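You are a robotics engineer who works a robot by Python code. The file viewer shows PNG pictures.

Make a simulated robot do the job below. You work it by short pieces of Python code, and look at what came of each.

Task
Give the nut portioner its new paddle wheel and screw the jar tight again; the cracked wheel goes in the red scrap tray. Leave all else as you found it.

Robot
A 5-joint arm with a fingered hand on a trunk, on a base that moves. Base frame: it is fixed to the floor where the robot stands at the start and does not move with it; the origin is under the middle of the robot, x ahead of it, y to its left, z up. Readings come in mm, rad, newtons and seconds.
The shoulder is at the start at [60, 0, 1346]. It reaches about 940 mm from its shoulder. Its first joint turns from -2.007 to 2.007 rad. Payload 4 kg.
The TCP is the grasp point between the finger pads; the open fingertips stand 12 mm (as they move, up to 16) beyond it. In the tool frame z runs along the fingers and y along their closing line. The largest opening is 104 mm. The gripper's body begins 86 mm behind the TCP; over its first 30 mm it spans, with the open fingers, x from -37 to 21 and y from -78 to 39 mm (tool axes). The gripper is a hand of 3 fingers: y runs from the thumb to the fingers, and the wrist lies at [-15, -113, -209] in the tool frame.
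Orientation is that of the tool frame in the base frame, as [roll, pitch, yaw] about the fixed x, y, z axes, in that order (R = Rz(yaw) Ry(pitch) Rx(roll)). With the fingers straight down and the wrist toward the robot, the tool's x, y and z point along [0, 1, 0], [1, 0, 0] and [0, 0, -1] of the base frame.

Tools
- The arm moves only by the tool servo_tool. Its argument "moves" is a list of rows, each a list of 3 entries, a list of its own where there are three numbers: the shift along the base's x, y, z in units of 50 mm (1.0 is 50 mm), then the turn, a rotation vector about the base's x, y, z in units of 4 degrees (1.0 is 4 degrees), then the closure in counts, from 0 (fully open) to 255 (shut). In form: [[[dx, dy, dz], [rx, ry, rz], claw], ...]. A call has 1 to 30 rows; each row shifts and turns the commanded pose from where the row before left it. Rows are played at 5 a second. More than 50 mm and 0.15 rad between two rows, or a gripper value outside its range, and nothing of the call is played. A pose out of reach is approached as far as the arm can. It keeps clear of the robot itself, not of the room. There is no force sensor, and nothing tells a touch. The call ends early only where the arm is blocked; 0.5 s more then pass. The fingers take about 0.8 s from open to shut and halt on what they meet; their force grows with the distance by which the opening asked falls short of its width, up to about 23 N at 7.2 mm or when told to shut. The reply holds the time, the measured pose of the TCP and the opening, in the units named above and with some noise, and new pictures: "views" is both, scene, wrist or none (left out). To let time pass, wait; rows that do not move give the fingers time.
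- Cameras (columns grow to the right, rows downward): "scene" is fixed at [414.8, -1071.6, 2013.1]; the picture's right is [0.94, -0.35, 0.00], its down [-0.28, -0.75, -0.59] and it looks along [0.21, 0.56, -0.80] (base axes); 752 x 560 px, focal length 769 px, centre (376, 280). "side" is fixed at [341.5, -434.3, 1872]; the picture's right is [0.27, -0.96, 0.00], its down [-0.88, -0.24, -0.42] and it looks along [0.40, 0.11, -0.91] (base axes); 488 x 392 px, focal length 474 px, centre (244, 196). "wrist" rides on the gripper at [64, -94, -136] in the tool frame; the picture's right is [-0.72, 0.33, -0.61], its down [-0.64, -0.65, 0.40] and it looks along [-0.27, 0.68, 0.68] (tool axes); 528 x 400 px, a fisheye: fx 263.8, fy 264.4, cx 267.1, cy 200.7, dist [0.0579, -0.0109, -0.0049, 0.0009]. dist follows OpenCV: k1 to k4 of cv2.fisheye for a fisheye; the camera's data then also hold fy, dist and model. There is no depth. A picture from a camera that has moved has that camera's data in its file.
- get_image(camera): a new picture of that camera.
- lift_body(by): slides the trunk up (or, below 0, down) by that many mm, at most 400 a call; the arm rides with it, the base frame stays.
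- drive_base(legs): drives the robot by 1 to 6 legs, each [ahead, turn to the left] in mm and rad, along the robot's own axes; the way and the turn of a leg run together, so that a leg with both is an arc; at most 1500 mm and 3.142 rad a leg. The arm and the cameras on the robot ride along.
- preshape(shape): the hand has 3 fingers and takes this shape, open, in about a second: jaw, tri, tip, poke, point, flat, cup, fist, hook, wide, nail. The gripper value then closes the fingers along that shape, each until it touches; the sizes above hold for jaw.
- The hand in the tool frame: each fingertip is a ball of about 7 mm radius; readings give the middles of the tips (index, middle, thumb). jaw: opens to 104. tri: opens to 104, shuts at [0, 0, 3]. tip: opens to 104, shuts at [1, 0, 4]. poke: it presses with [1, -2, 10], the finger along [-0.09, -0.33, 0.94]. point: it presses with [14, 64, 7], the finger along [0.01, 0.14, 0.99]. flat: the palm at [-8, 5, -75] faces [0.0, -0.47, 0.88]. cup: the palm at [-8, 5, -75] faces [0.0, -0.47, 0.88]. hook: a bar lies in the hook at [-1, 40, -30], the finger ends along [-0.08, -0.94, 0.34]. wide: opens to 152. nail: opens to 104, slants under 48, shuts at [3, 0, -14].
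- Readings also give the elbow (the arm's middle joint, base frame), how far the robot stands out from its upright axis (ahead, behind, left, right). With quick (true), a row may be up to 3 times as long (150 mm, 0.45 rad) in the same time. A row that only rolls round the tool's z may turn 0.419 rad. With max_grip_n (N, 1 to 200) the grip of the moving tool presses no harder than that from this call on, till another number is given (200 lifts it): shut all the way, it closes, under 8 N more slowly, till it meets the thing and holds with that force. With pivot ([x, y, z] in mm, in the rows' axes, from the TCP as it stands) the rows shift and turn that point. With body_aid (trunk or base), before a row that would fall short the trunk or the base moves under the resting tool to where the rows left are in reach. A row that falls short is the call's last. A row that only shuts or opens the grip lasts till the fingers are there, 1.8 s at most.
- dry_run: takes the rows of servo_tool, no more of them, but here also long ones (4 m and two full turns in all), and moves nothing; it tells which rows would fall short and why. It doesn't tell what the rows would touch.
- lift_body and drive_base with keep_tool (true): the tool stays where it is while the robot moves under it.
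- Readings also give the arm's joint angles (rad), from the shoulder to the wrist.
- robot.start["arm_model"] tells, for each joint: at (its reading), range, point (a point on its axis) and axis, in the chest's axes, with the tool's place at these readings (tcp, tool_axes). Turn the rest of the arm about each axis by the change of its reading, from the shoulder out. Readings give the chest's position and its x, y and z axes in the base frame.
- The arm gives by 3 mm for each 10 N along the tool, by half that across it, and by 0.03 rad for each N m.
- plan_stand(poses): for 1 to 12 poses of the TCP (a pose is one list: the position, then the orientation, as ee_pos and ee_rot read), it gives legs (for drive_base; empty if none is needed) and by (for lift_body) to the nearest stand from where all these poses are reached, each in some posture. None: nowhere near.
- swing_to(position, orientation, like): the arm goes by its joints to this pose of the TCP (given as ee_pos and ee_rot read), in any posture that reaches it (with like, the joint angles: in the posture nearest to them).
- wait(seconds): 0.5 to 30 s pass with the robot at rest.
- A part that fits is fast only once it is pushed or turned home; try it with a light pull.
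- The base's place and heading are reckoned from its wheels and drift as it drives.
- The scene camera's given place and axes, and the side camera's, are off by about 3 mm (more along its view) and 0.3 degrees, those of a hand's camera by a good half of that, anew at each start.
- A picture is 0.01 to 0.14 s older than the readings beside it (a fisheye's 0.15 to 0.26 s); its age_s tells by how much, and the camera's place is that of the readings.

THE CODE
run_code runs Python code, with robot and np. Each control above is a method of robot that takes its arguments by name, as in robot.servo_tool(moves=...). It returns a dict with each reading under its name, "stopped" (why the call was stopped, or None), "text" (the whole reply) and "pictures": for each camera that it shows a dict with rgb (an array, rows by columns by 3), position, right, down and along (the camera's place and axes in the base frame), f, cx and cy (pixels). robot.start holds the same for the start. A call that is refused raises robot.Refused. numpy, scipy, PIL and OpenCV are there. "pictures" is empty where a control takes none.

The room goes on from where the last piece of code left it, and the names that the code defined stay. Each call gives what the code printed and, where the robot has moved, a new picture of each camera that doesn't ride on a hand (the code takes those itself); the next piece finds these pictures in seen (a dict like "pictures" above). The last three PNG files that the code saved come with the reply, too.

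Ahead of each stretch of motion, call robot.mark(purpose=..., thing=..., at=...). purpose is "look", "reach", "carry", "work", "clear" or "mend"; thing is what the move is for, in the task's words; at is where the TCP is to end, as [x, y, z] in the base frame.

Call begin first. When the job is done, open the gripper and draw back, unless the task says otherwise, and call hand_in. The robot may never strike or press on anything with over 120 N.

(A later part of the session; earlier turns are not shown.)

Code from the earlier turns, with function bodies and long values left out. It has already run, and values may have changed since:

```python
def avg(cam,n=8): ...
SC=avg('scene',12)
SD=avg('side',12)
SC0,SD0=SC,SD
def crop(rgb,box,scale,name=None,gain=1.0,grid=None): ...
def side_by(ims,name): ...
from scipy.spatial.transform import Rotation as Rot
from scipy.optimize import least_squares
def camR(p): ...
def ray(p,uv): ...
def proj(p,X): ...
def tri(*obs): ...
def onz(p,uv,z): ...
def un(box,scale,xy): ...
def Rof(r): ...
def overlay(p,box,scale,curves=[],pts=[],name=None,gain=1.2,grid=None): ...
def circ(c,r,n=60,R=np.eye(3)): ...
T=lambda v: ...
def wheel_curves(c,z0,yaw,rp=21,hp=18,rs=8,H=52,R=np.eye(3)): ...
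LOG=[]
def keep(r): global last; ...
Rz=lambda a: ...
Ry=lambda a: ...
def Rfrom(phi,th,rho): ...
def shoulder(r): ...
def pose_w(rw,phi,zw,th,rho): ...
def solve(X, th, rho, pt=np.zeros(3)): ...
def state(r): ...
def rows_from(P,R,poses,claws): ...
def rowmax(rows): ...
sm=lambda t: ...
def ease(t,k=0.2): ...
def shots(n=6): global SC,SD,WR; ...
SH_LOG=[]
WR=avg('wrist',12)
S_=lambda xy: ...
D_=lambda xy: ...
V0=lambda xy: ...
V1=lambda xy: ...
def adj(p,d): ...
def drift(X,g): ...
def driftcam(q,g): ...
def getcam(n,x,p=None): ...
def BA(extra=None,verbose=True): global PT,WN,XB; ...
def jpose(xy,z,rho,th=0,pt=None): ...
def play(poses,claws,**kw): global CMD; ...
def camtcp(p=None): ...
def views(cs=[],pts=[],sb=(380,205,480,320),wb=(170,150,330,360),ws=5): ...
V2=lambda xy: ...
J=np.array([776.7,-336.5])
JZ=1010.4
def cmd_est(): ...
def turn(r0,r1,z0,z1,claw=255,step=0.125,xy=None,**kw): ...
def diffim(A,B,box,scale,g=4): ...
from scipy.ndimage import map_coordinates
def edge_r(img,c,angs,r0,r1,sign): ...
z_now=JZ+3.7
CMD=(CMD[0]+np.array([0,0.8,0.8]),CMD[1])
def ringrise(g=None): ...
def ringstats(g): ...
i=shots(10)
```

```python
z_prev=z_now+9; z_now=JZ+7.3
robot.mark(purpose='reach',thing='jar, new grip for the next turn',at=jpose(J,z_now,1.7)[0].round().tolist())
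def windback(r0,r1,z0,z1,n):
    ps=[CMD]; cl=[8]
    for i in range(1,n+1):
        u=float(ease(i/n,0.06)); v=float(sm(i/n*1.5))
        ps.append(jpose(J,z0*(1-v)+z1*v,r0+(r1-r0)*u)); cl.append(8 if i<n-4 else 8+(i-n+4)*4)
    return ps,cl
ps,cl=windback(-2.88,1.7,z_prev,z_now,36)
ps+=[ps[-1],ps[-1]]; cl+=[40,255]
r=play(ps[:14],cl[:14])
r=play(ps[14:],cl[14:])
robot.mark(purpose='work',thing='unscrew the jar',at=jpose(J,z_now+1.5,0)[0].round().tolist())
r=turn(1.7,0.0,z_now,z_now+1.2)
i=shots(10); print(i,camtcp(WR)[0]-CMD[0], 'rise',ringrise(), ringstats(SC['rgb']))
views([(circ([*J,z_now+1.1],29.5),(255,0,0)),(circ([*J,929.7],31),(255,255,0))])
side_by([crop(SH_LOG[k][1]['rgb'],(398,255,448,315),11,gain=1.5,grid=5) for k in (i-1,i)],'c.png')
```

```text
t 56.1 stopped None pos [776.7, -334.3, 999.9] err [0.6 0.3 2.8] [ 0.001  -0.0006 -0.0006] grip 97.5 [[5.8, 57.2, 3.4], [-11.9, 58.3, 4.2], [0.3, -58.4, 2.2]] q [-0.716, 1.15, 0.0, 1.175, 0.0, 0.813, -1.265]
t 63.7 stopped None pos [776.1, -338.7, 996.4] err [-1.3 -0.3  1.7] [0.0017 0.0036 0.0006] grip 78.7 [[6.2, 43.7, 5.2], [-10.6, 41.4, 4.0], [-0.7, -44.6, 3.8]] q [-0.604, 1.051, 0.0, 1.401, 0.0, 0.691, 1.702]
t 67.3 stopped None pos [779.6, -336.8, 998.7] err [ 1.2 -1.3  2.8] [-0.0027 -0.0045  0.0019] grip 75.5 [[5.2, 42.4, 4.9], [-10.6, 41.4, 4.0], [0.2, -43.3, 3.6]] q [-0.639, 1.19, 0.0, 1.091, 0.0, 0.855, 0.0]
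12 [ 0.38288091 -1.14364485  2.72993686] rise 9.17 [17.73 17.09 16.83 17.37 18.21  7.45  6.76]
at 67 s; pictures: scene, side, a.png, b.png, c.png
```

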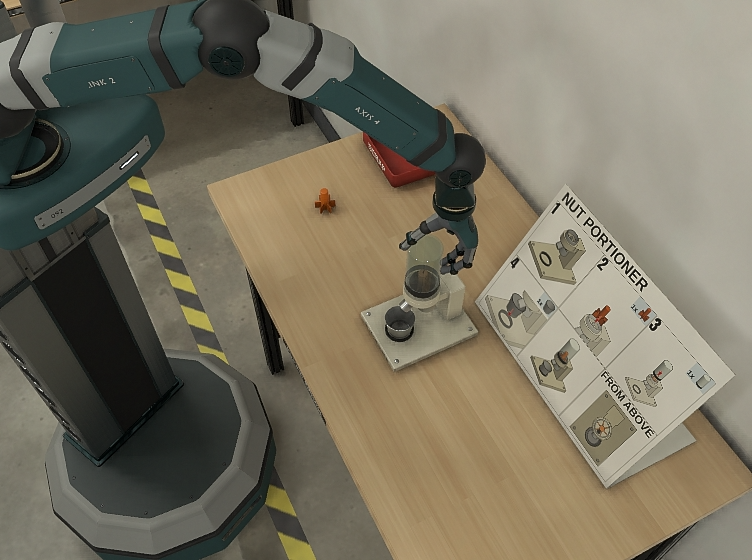

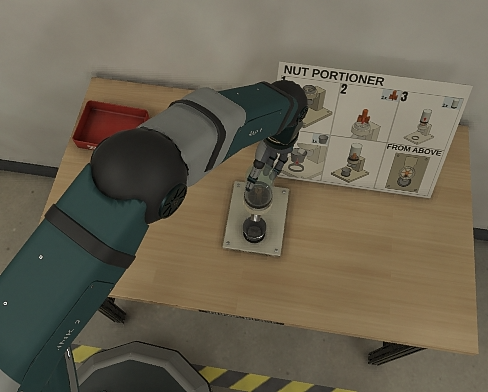

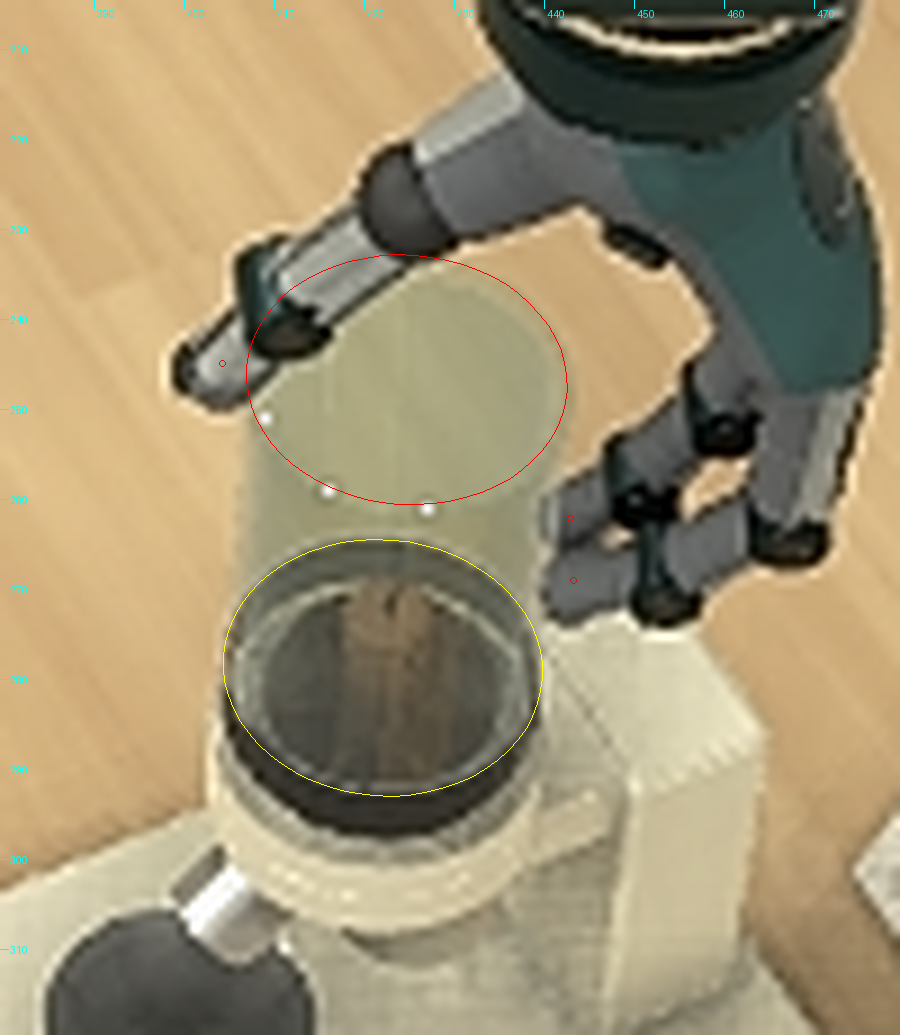

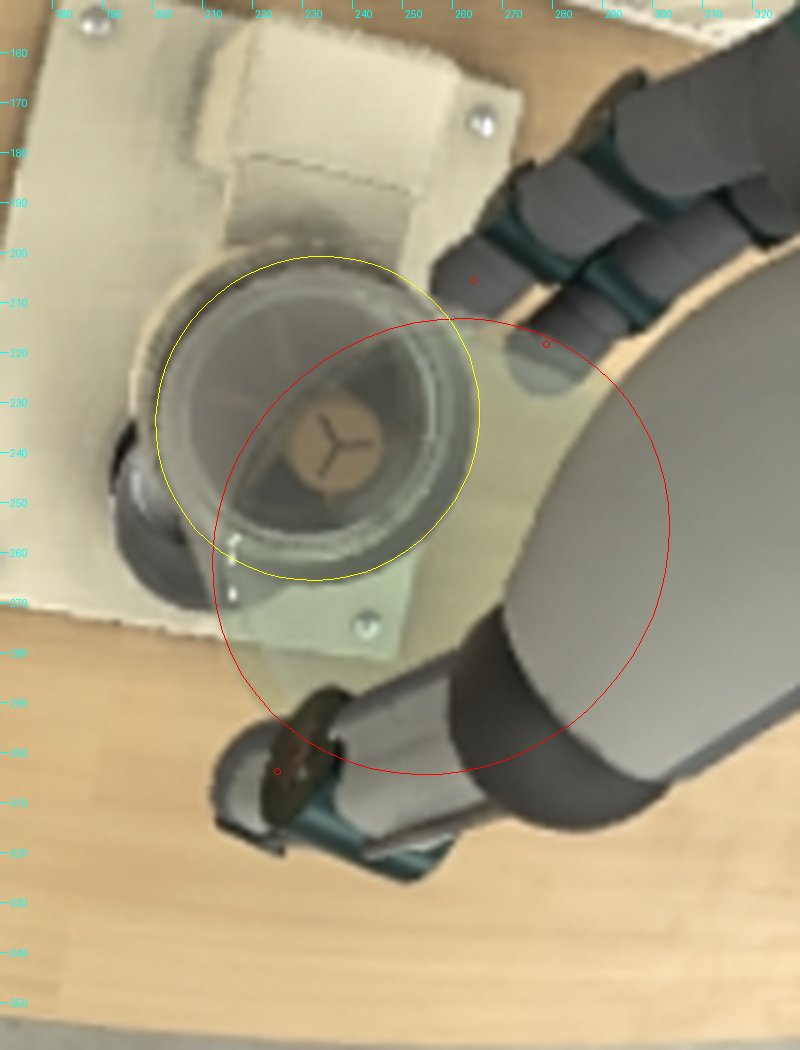

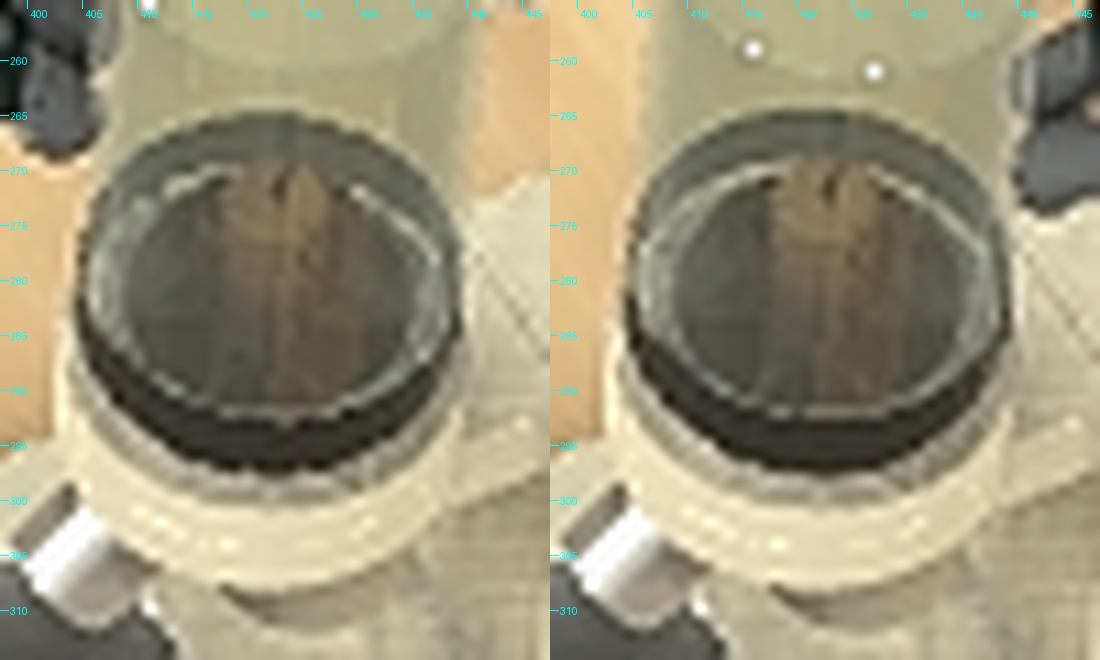

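```python
print(cmd_est()-CMD[0])
robot.mark(purpose='carry',thing='jar',at=jpose(J,z_now+7,0)[0].round().tolist())
r=play([jpose(J,z_now+2.8,0),jpose(J,z_now+4.6,0),jpose(J,z_now+6.2,0)],255)
i=shots(10); print(i,camtcp(WR)[0]-CMD[0], 'rise',ringrise(), ringstats(SC['rgb']))
side_by([crop(SH_LOG[k][1]['rgb'],(390,228,455,315),8,gain=1.5,grid=5) for k in (i-1,i)],'c.png')
side_by([crop(SH_LOG[k][3]['rgb'],(192,192,290,330),6,gain=1.7) for k in (i-1,i)],'b.png')
```

```text
[ 0.69736262 -0.58886582  2.01880785]
t 68.2 stopped None pos [779.0, -336.6, 1003.8] err [ 0.6 -1.1  2.9] [-0.0027 -0.0045  0.0019] grip 75.1 [[5.2, 42.4, 4.9], [-10.6, 41.4, 4.0], [-0.4, -41.8, 4.2]] q [-0.639, 1.182, 0.0, 1.096, 0.0, 0.86, 0.0]
13 [-0.44369586  0.1890038   2.63038458] rise 13.15 [18.75 17.87 16.88 17.87 17.9   7.32  6.39]
at 68 s; pictures: scene, side, c.png, b.png
```

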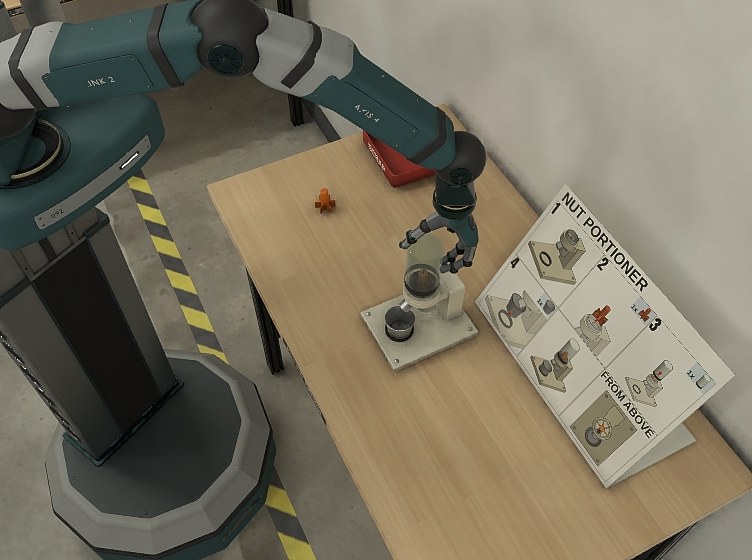

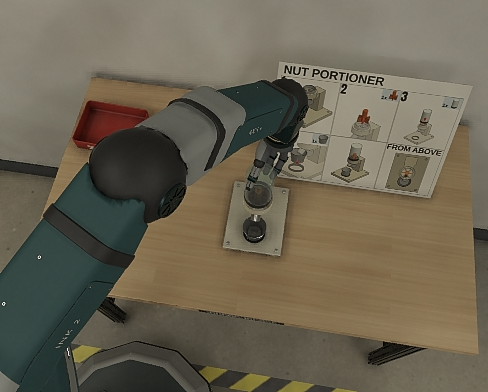

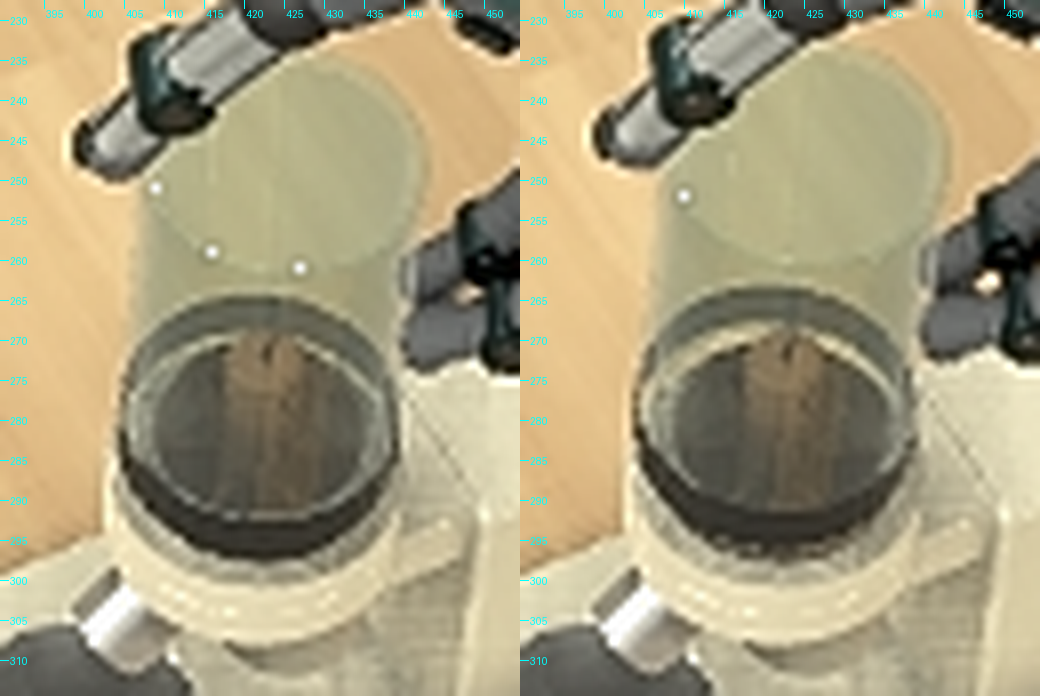

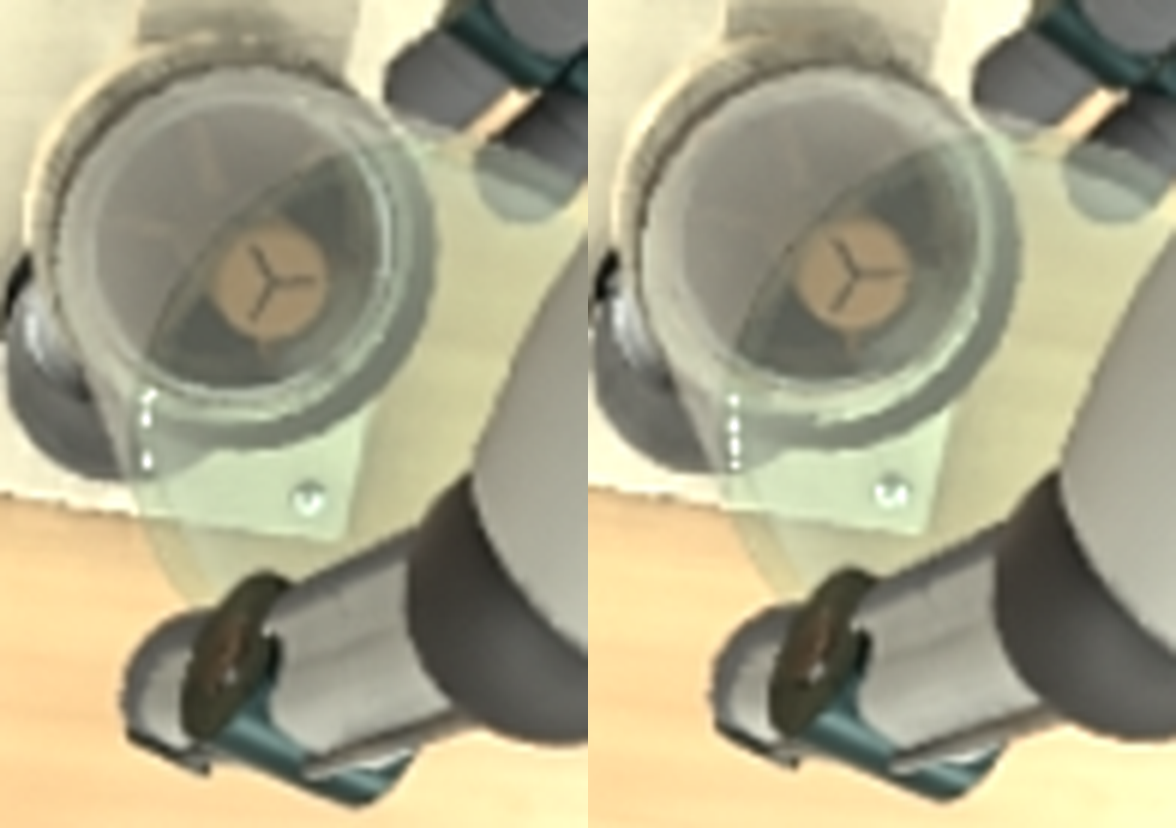

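```python
CMD=(CMD[0]+np.array([0.5,-0.6,2.3]),CMD[1])
z0=z_now+8.5; z1=JZ+62
robot.mark(purpose='carry',thing='jar',at=jpose(J,z1,0)[0].round().tolist())
r=play([jpose(J,z0+(z1-z0)*float(ease(k/6,0.35)),0) for k in range(1,7)],255)
i=shots(10); print(i,camtcp(WR)[0]-CMD[0])
views([(circ([*J,z1],29.5),(255,0,0)),(circ([*J,z1-89],31),(255,255,0))],sb=(380,190,480,310))
```

```text
t 69.7 stopped None pos [778.6, -334.3, 1050.3] err [0.2 1.2 0.9] [ 0.0009 -0.0005  0.0009] grip 61.5 [[5.4, 38.2, 4.6], [-10.3, 35.6, 3.5], [0.8, -38.4, 2.3]] q [-0.641, 1.086, 0.0, 1.14, 0.0, 0.916, 0.002]
14 [-1.78601866  0.73327102  1.35287309]
at 70 s; pictures: scene, side, a.png, b.png
```

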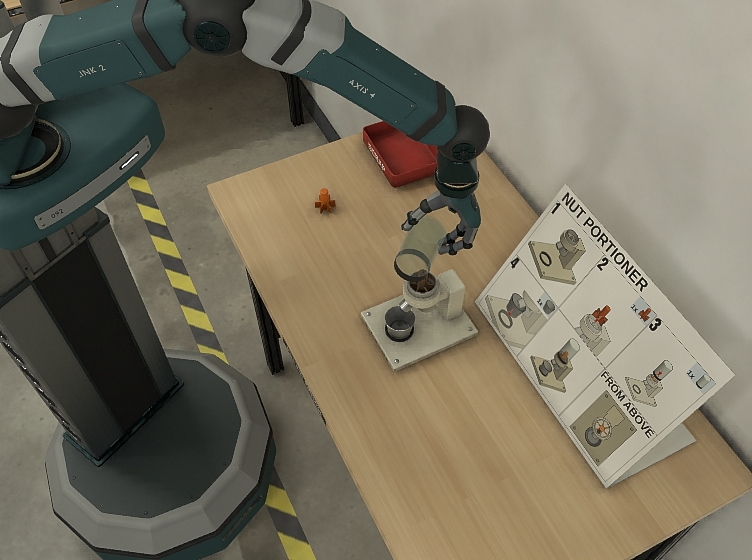

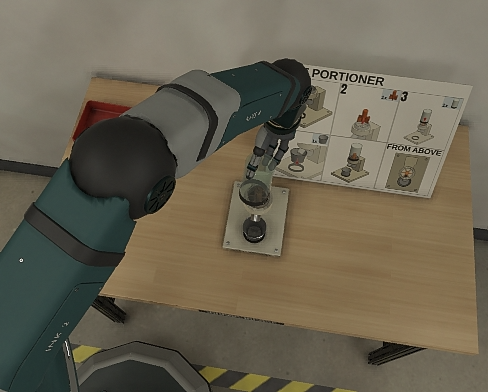

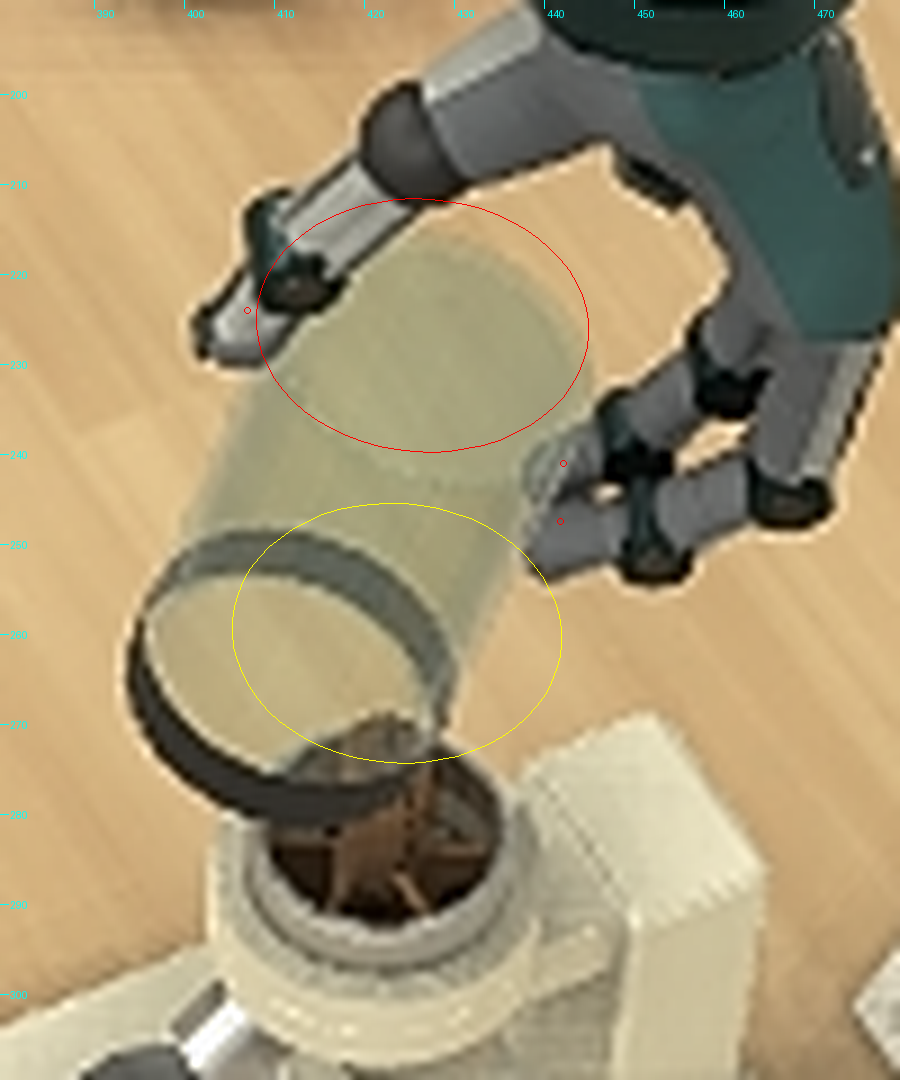

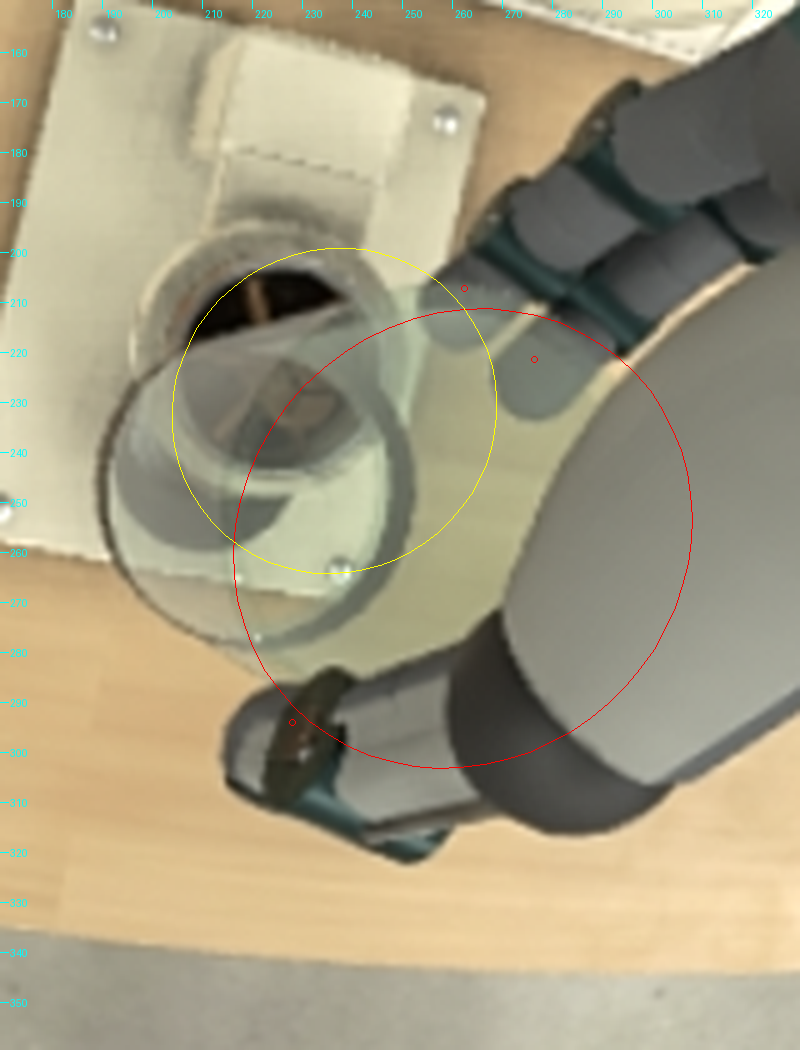

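```python
def cams(i=-1):
    li,a,b,w=SH_LOG[i]; return getcam('scene',XB,a),getcam('side',XB,b),getcam('wx',XB,w)
cS,cD,cW=cams()
A=lambda xy:un((380,190),9,xy); B=lambda xy:un((170,150),5,xy)
print('ring mid',tri((cS,A((291,678))),(cW,B((256,490)))))
print('housing check',tri((cS,A((386,850))),(cW,B((272,368)))))
crop(SD['rgb'],(230,150,290,220),14,'a.png',gain=1.7,grid=5)
```

```text
ring mid (array([ 756.9, -330.1,  970. ]), [1.4, 1.4])
housing check (array([ 776. , -335.6,  913.1]), [2.4, 2.4])
at 70 s; pictures: a.png
```

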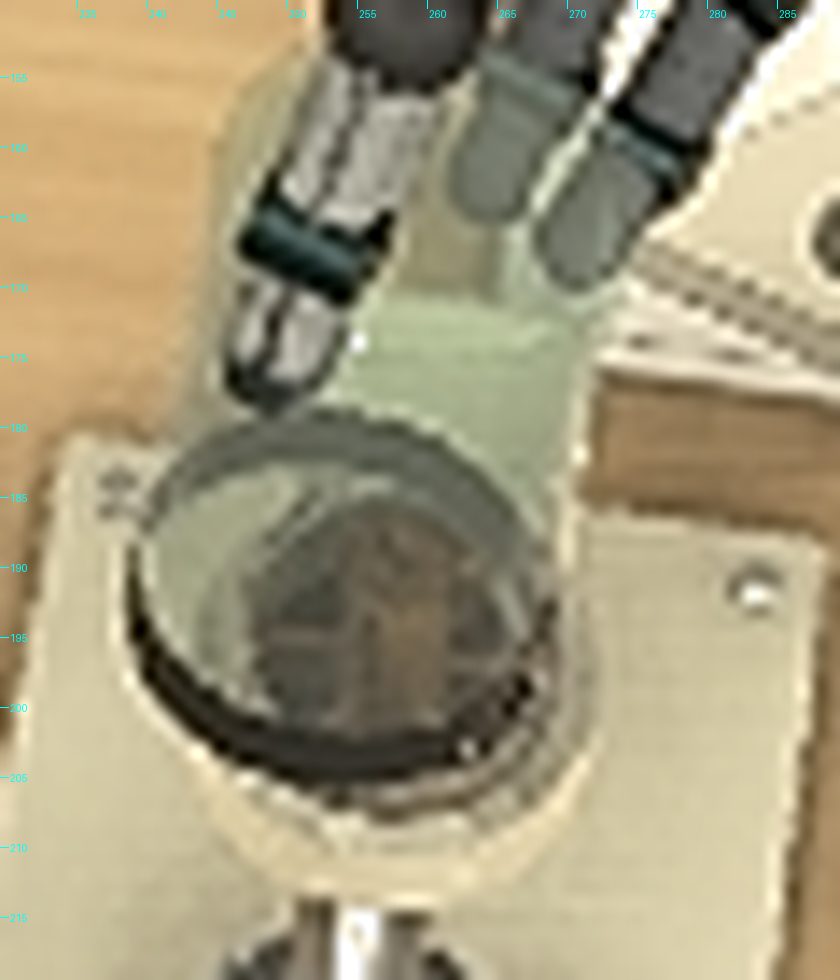

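```python
def axR(tx,ty): return Rot.from_rotvec([tx,ty,0]).as_matrix()
JH=102.; RH=13.
def jar_circles(x,n=120):
    c=x[:3]; R=axR(x[3],x[4]); up=R[:,2]   # c: middle of the ring's lower rim
    return {'bot':circ(c,31,n,R),'boti':circ(c,29,n,R),'rt':circ(c+RH*up,31,n,R),'top':circ(c+JH*up,29.7,n,R)}
def fitjar(obs,x0):
    def f(x):
        C=jar_circles(x,720); out=[]
        for cam,nm,uv in obs:
            out.append(np.min(np.linalg.norm(proj(cam,C[nm])-np.array(uv),axis=1)))
        return np.array(out)
    o=least_squares(f,x0,x_scale=[1,1,1,.01,.01],diff_step=None,loss='soft_l1',f_scale=0.7); print('res',f(o.x).round(1)); return o.x
D=lambda xy:un((230,150),14,xy)
obs=[(cS,'rt',A(p)) for p in [(255,529),(180,553),(350,553),(420,608)]]+[(cS,'bot',A(p)) for p in [(345,825),(240,810),(165,762),(128,690),(420,790)]]+[(cS,'top',A(p)) for p in [(597,385),(560,300),(490,248),(430,235),(470,487),(390,468)]]
obs+=[(cD,'rt',D(p)) for p in [(300,408),(200,445),(430,440),(510,510)]]+[(cD,'bot',D(p)) for p in [(360,782),(240,765),(150,690),(480,755)]]+[(cD,'top',D(p)) for p in [(215,160),(250,90),(480,345),(400,330)]]
obs+=[(cW,'rt',B(p)) for p in [(415,490),(256,648),(370,603),(385,395),(140,595)]]+[(cW,'bot',B(p)) for p in [(97,480),(130,392)]]
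xj=fitjar(obs,np.array([755,-330,964,0.08,0.24])); print(xj)
up=axR(xj[3],xj[4])[:,2]; print('up',up,'tilt',np.degrees(np.arccos(up[2])),'in tool',CMD[1].T@up,'bottom centre in tool',CMD[1].T@(xj[:3]-CMD[0]),'top',xj[:3]+JH*up)
cs=[(c,(255,0,0)) for c in jar_circles(xj).values()]
overlay(cS,(380,190,480,310),9,cs,name='a.png'); overlay(cD,(230,140,290,220),12,cs,name='b.png',gain=1.6); overlay(cW,(170,150,330,360),5,cs,name='c.png')
print('lowest',jar_circles(xj)['bot'][:,2].min())
```

```text
res [0.4 0.7 0.4 0.1 0.1 0.6 0.5 1.  1.3 0.4 0.1 0.2 0.4 0.1 0.5 0.5 0.3 0.4
 0.3 0.9 0.7 0.8 0.5 0.4 0.3 0.2 0.7 0.7 0.2 0.  1.1 1.6 0.2 0.3]
[ 755.19778824 -329.46110952  963.80390496    0.07395462    0.25941614]
up [ 0.25628146 -0.07306098  0.96383708] tilt 15.455638454825108 in tool [ 0.01756412 -0.36768319 -0.92978523] bottom centre in tool [-2.11899709 32.4122948  82.75347224] top [ 781.33849689 -336.91332993 1062.11528661]
lowest 955.5436929267685
at 70 s; pictures: a.png, b.png, c.png
```

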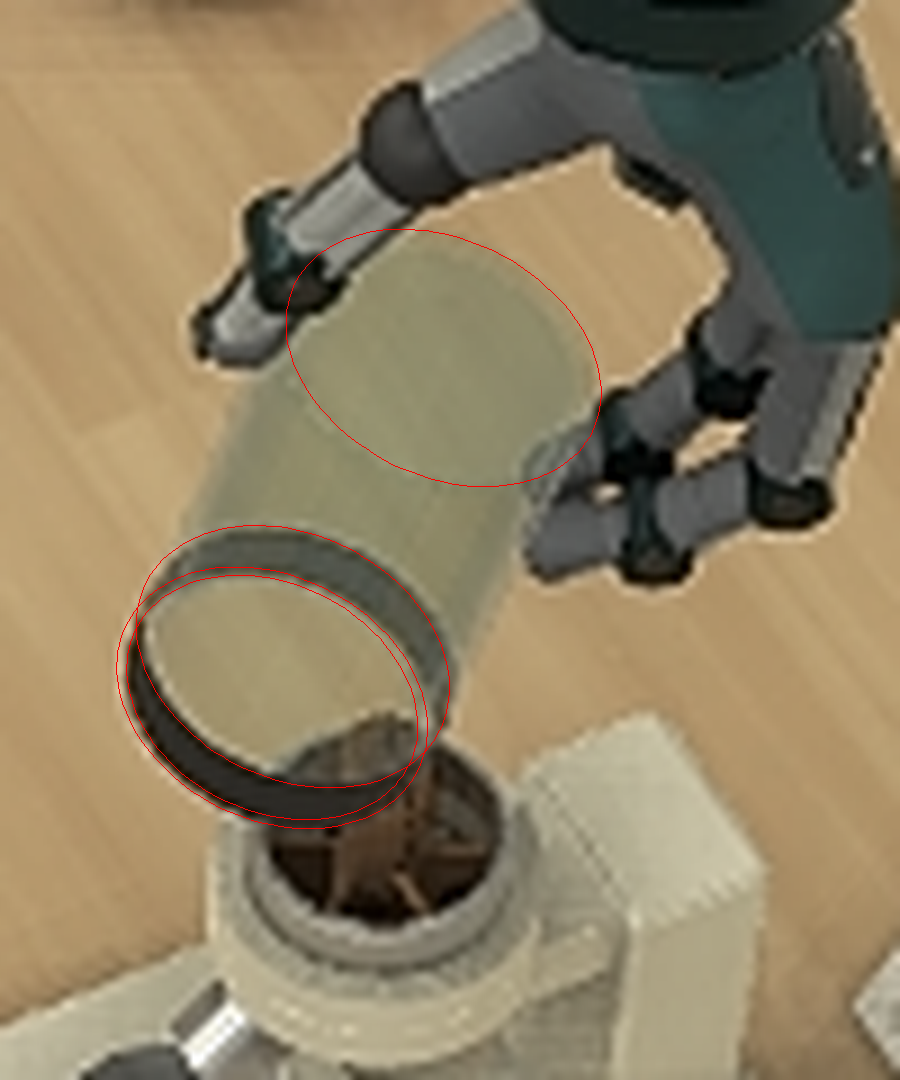

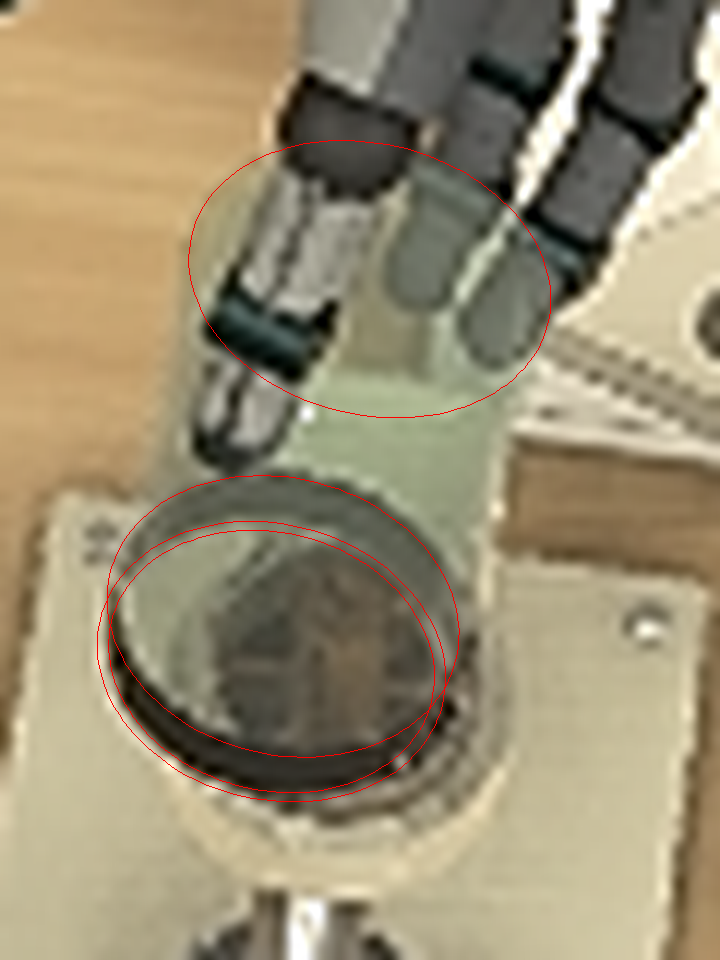

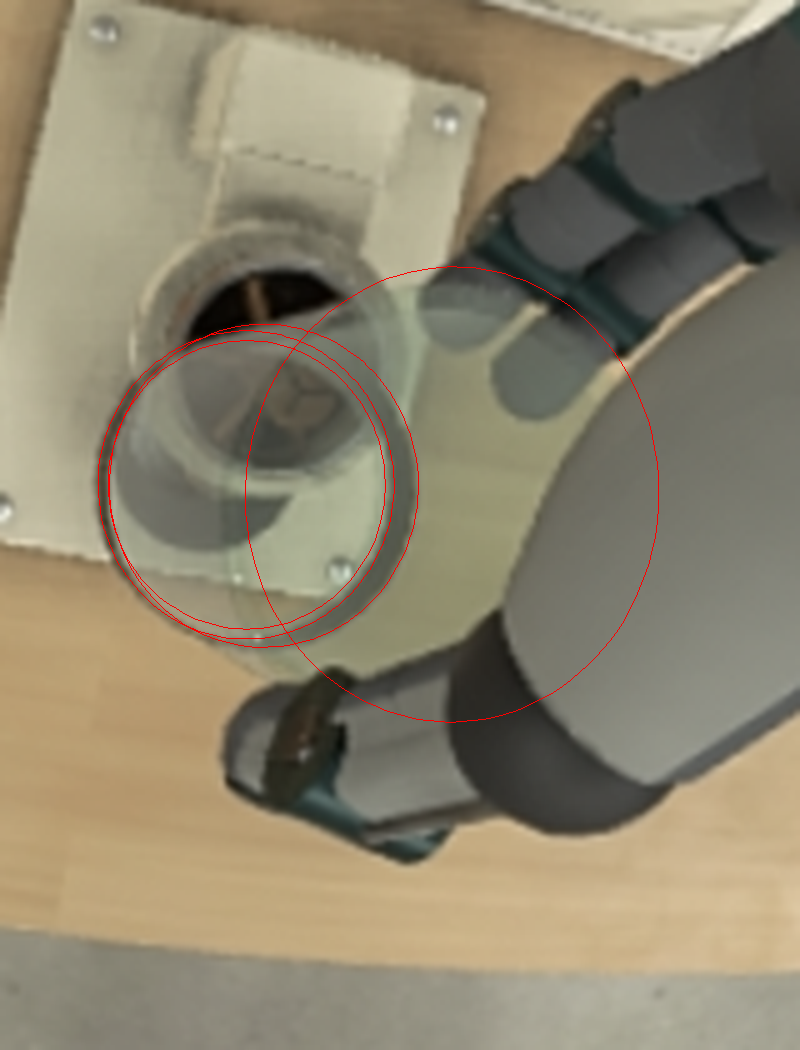

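```python
from scipy.interpolate import CubicSpline, PchipInterpolator
def spline_pts(P,n,k=0.25):
    P=np.array(P,float); d=np.r_[0,np.cumsum(np.linalg.norm(np.diff(P[:,:3],axis=0),axis=1))]
    f=PchipInterpolator(d,P); return [f(d[-1]*float(ease(i/n,k))) for i in range(1,n+1)]
JB=CMD[1].T@(xj[:3]-CMD[0])
PARK=np.array([745.,-485])
way=[[*xj[:3],0],[756,-338,978,0.08],[756,-375,980,0.2],[750,-440,945,0.255],[745,-478,875,0.26],[*PARK,797,0.26]]
ps=[pose_w(*solve(w[:3],w[3],0,JB)) for w in spline_pts(way,17)]
rows=rows_from(*CMD,ps,255); print(rowmax(rows)); print(robot.dry_run(moves=rows)['text'])
robot.mark(purpose='carry',thing='jar, to the bench beside the portioner',at=ps[-1][0].round().tolist())
r=play(ps,255)
i=shots(10); print(i,camtcp(WR)[0]-CMD[0])
cS,cD,cW=cams()
x2=np.r_[CMD[0]+CMD[1]@JB,0,0]
cs=[(c,(255,0,0)) for c in jar_circles(x2).values()]
overlay(cS,(385,310,485,430),9,cs,name='a.png',grid=10); overlay(cD,(280,195,340,270),12,cs,name='b.png',gain=1.6,grid=10); overlay(cW,(170,150,330,360),5,cs,name='c.png')
```

```text
(np.float64(23.78272334753957), np.float64(0.07368034005941664))
every row is in reach
fingertips at the last pose, as now bent (base frame): [[778.0, -497.0, 867.0], [767.0, -511.0, 869.0], [717.0, -463.0, 897.0]]
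t 73.4 stopped None pos [745.2, -485.0, 885.6] err [-1.9 -1.2 -0.3] [-0.0007 -0.001   0.0017] grip 59.9 [[4.3, 38.0, 5.5], [-10.3, 35.6, 3.5], [0.2, -37.6, 3.3]] q [-0.394, 1.386, 0.0, 1.066, 0.0, 0.429, -0.003]
15 [-2.65702003 -0.78006396 -0.63687802]
at 73 s; pictures: scene, side, a.png, b.png, c.png
```

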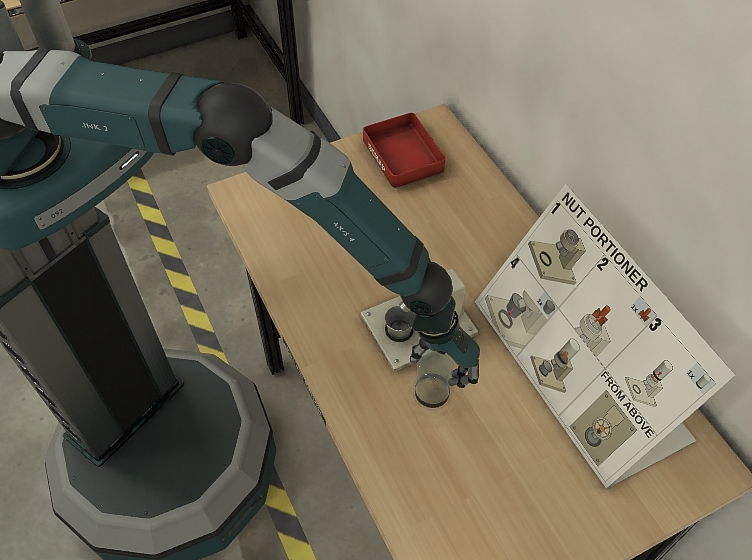

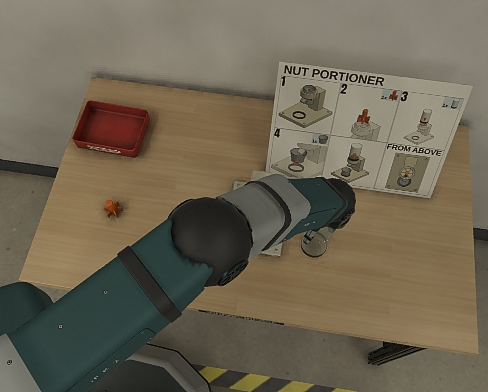

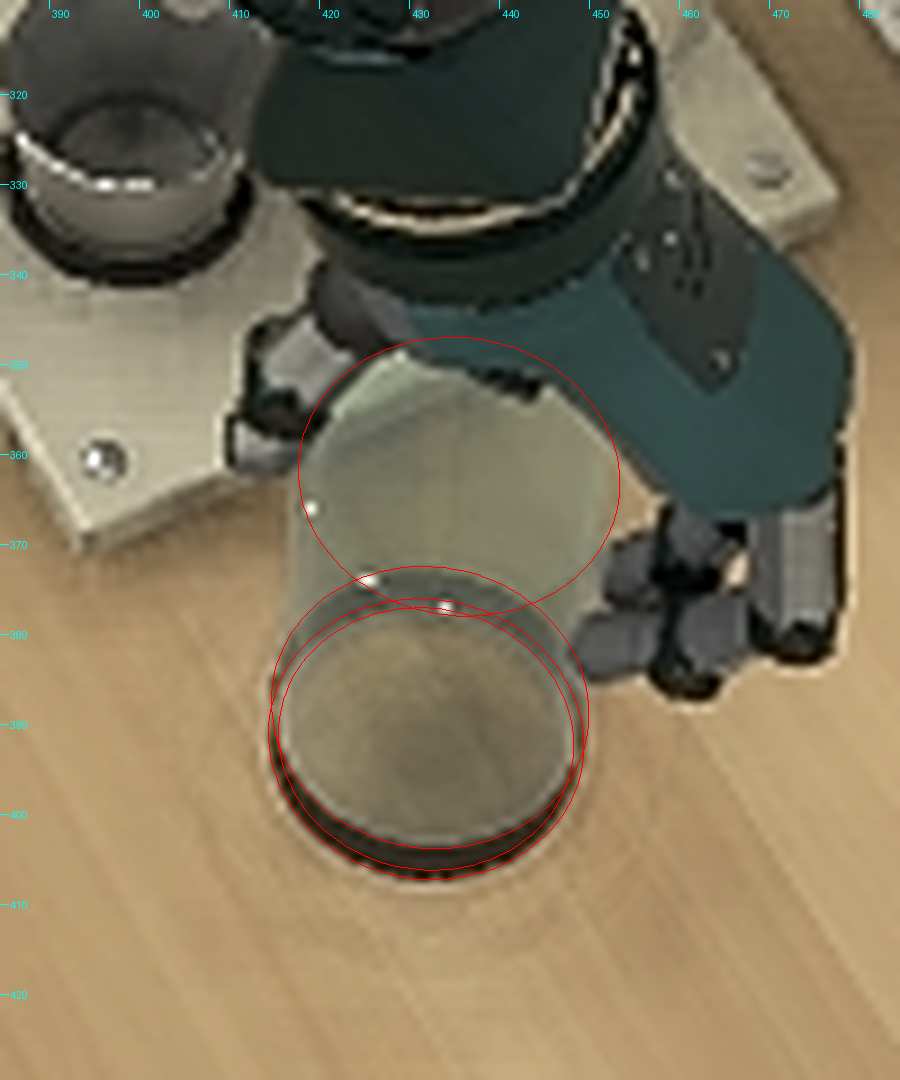

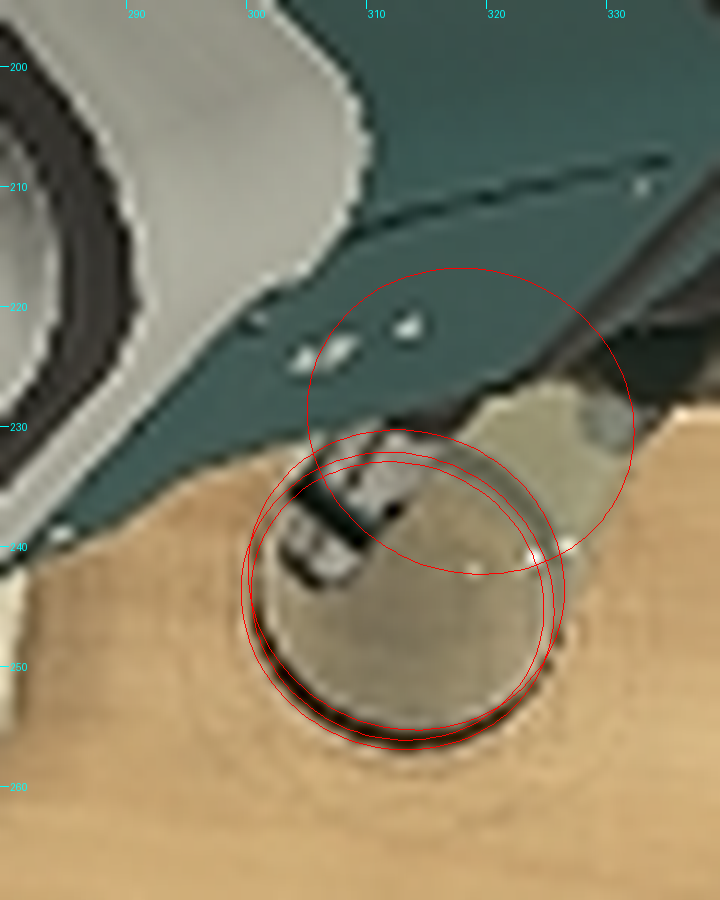

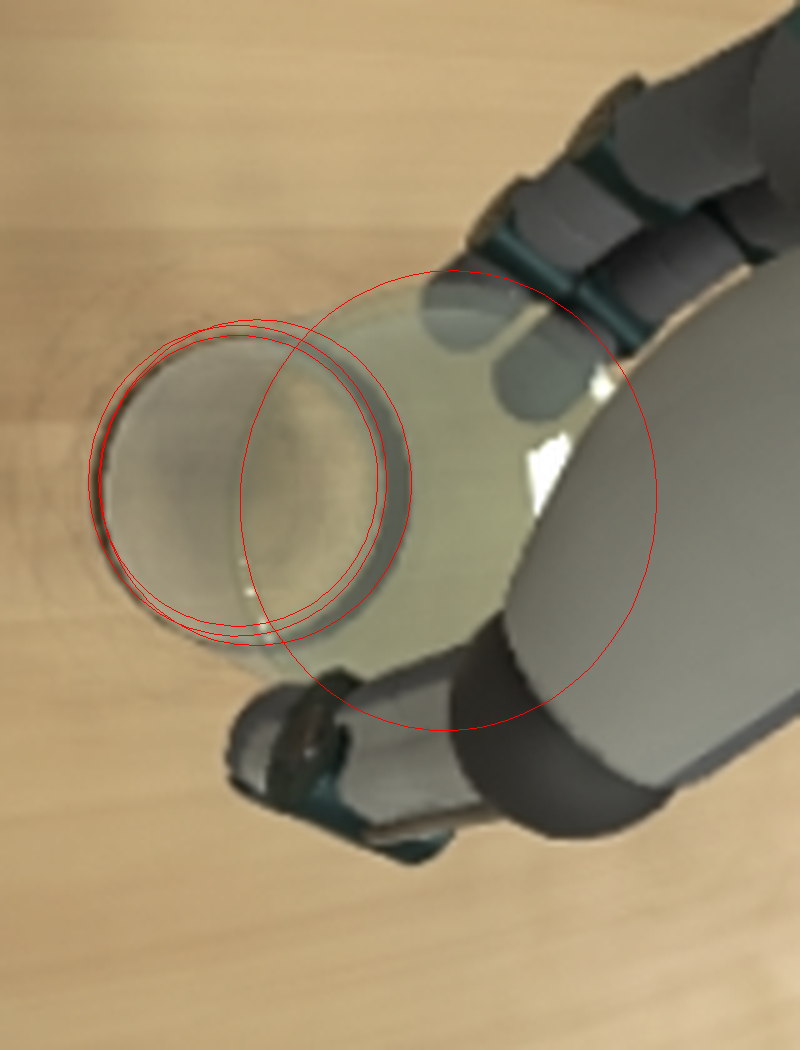

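```python
from scipy.ndimage import gaussian_filter
def samp(cam,X):
    uv=proj(cam,X); return map_coordinates(cam['rgb'].mean(2),[uv[...,1],uv[...,0]],order=1)
def sweep(c1,c2,xr,yr):
    gx,gy=np.meshgrid(np.arange(*xr,1.),np.arange(*yr,1.)); out=[]; zs=np.arange(765,797,1.)
    for z in zs:
        X=np.stack([gx,gy,0*gx+z],-1); a,b=[(lambda v:gaussian_filter(v,1.5)-gaussian_filter(v,8))(samp(c,X)) for c in (c1,c2)]
        out.append(np.corrcoef(a.ravel(),b.ravel())[0,1])
    return zs[np.argmax(out)],round(max(out),2)
S0=getcam('scene',XB,SC0); D0=getcam('side',XB,SD0); w1=getcam('w1',XB)
for nm,c1,c2 in [('scene-w',S0,cW),('side-w',D0,cW),('scene-side',S0,D0),('w1-w',w1,cW),('scene-w1',S0,w1),('side-w1',D0,w1)]:
    print(nm,sweep(c1,c2,(620,860),(-700,-560)))
print('near new wheel',sweep(S0,D0,(560,820),(-230,-40)))
```

```text
scene-w (np.float64(765.0), np.float64(-0.0))
side-w (np.float64(765.0), np.float64(0.01))
scene-side (np.float64(781.0), np.float64(0.97))
w1-w (np.float64(796.0), np.float64(-0.01))
scene-w1 (np.float64(780.0), np.float64(0.82))
side-w1 (np.float64(781.0), np.float64(0.83))
near new wheel (np.float64(781.0), np.float64(0.65))
at 73 s; pictures: none, as the robot has not moved
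```

```python
ps=[pose_w(*solve([*PARK,z],0.26,0,JB)) for z in (791,785,781.5,779.8)]
robot.mark(purpose='carry',thing='jar, set down on the bench',at=ps[-1][0].round().tolist())
r=play(ps,255)
i=shots(8); print(i,camtcp(WR)[0]-CMD[0])
cS,cD,cW=cams()
x2=np.r_[PARK,781,0,0]
cs=[(c,(255,0,0)) for c in jar_circles(x2).values()]
overlay(cS,(385,310,485,430),9,cs,name='a.png',grid=10)
side_by([crop(SH_LOG[k][3]['rgb'],(175,192,290,330),5,gain=1.4) for k in (i-1,i)],'b.png')
```

```text
t 74.7 stopped None pos [748.6, -484.5, 868.2] err [ 1.5 -0.7 -0.5] [ 0.001  -0.0021  0.0007] grip 59.9 [[4.3, 38.0, 5.5], [-10.3, 35.6, 3.5], [0.2, -37.6, 3.3]] q [-0.396, 1.436, 0.0, 1.012, 0.0, 0.431, -0.002]
16 [-0.9245173   0.17316484  0.14758909]
at 75 s; pictures: scene, side, a.png, b.png
```

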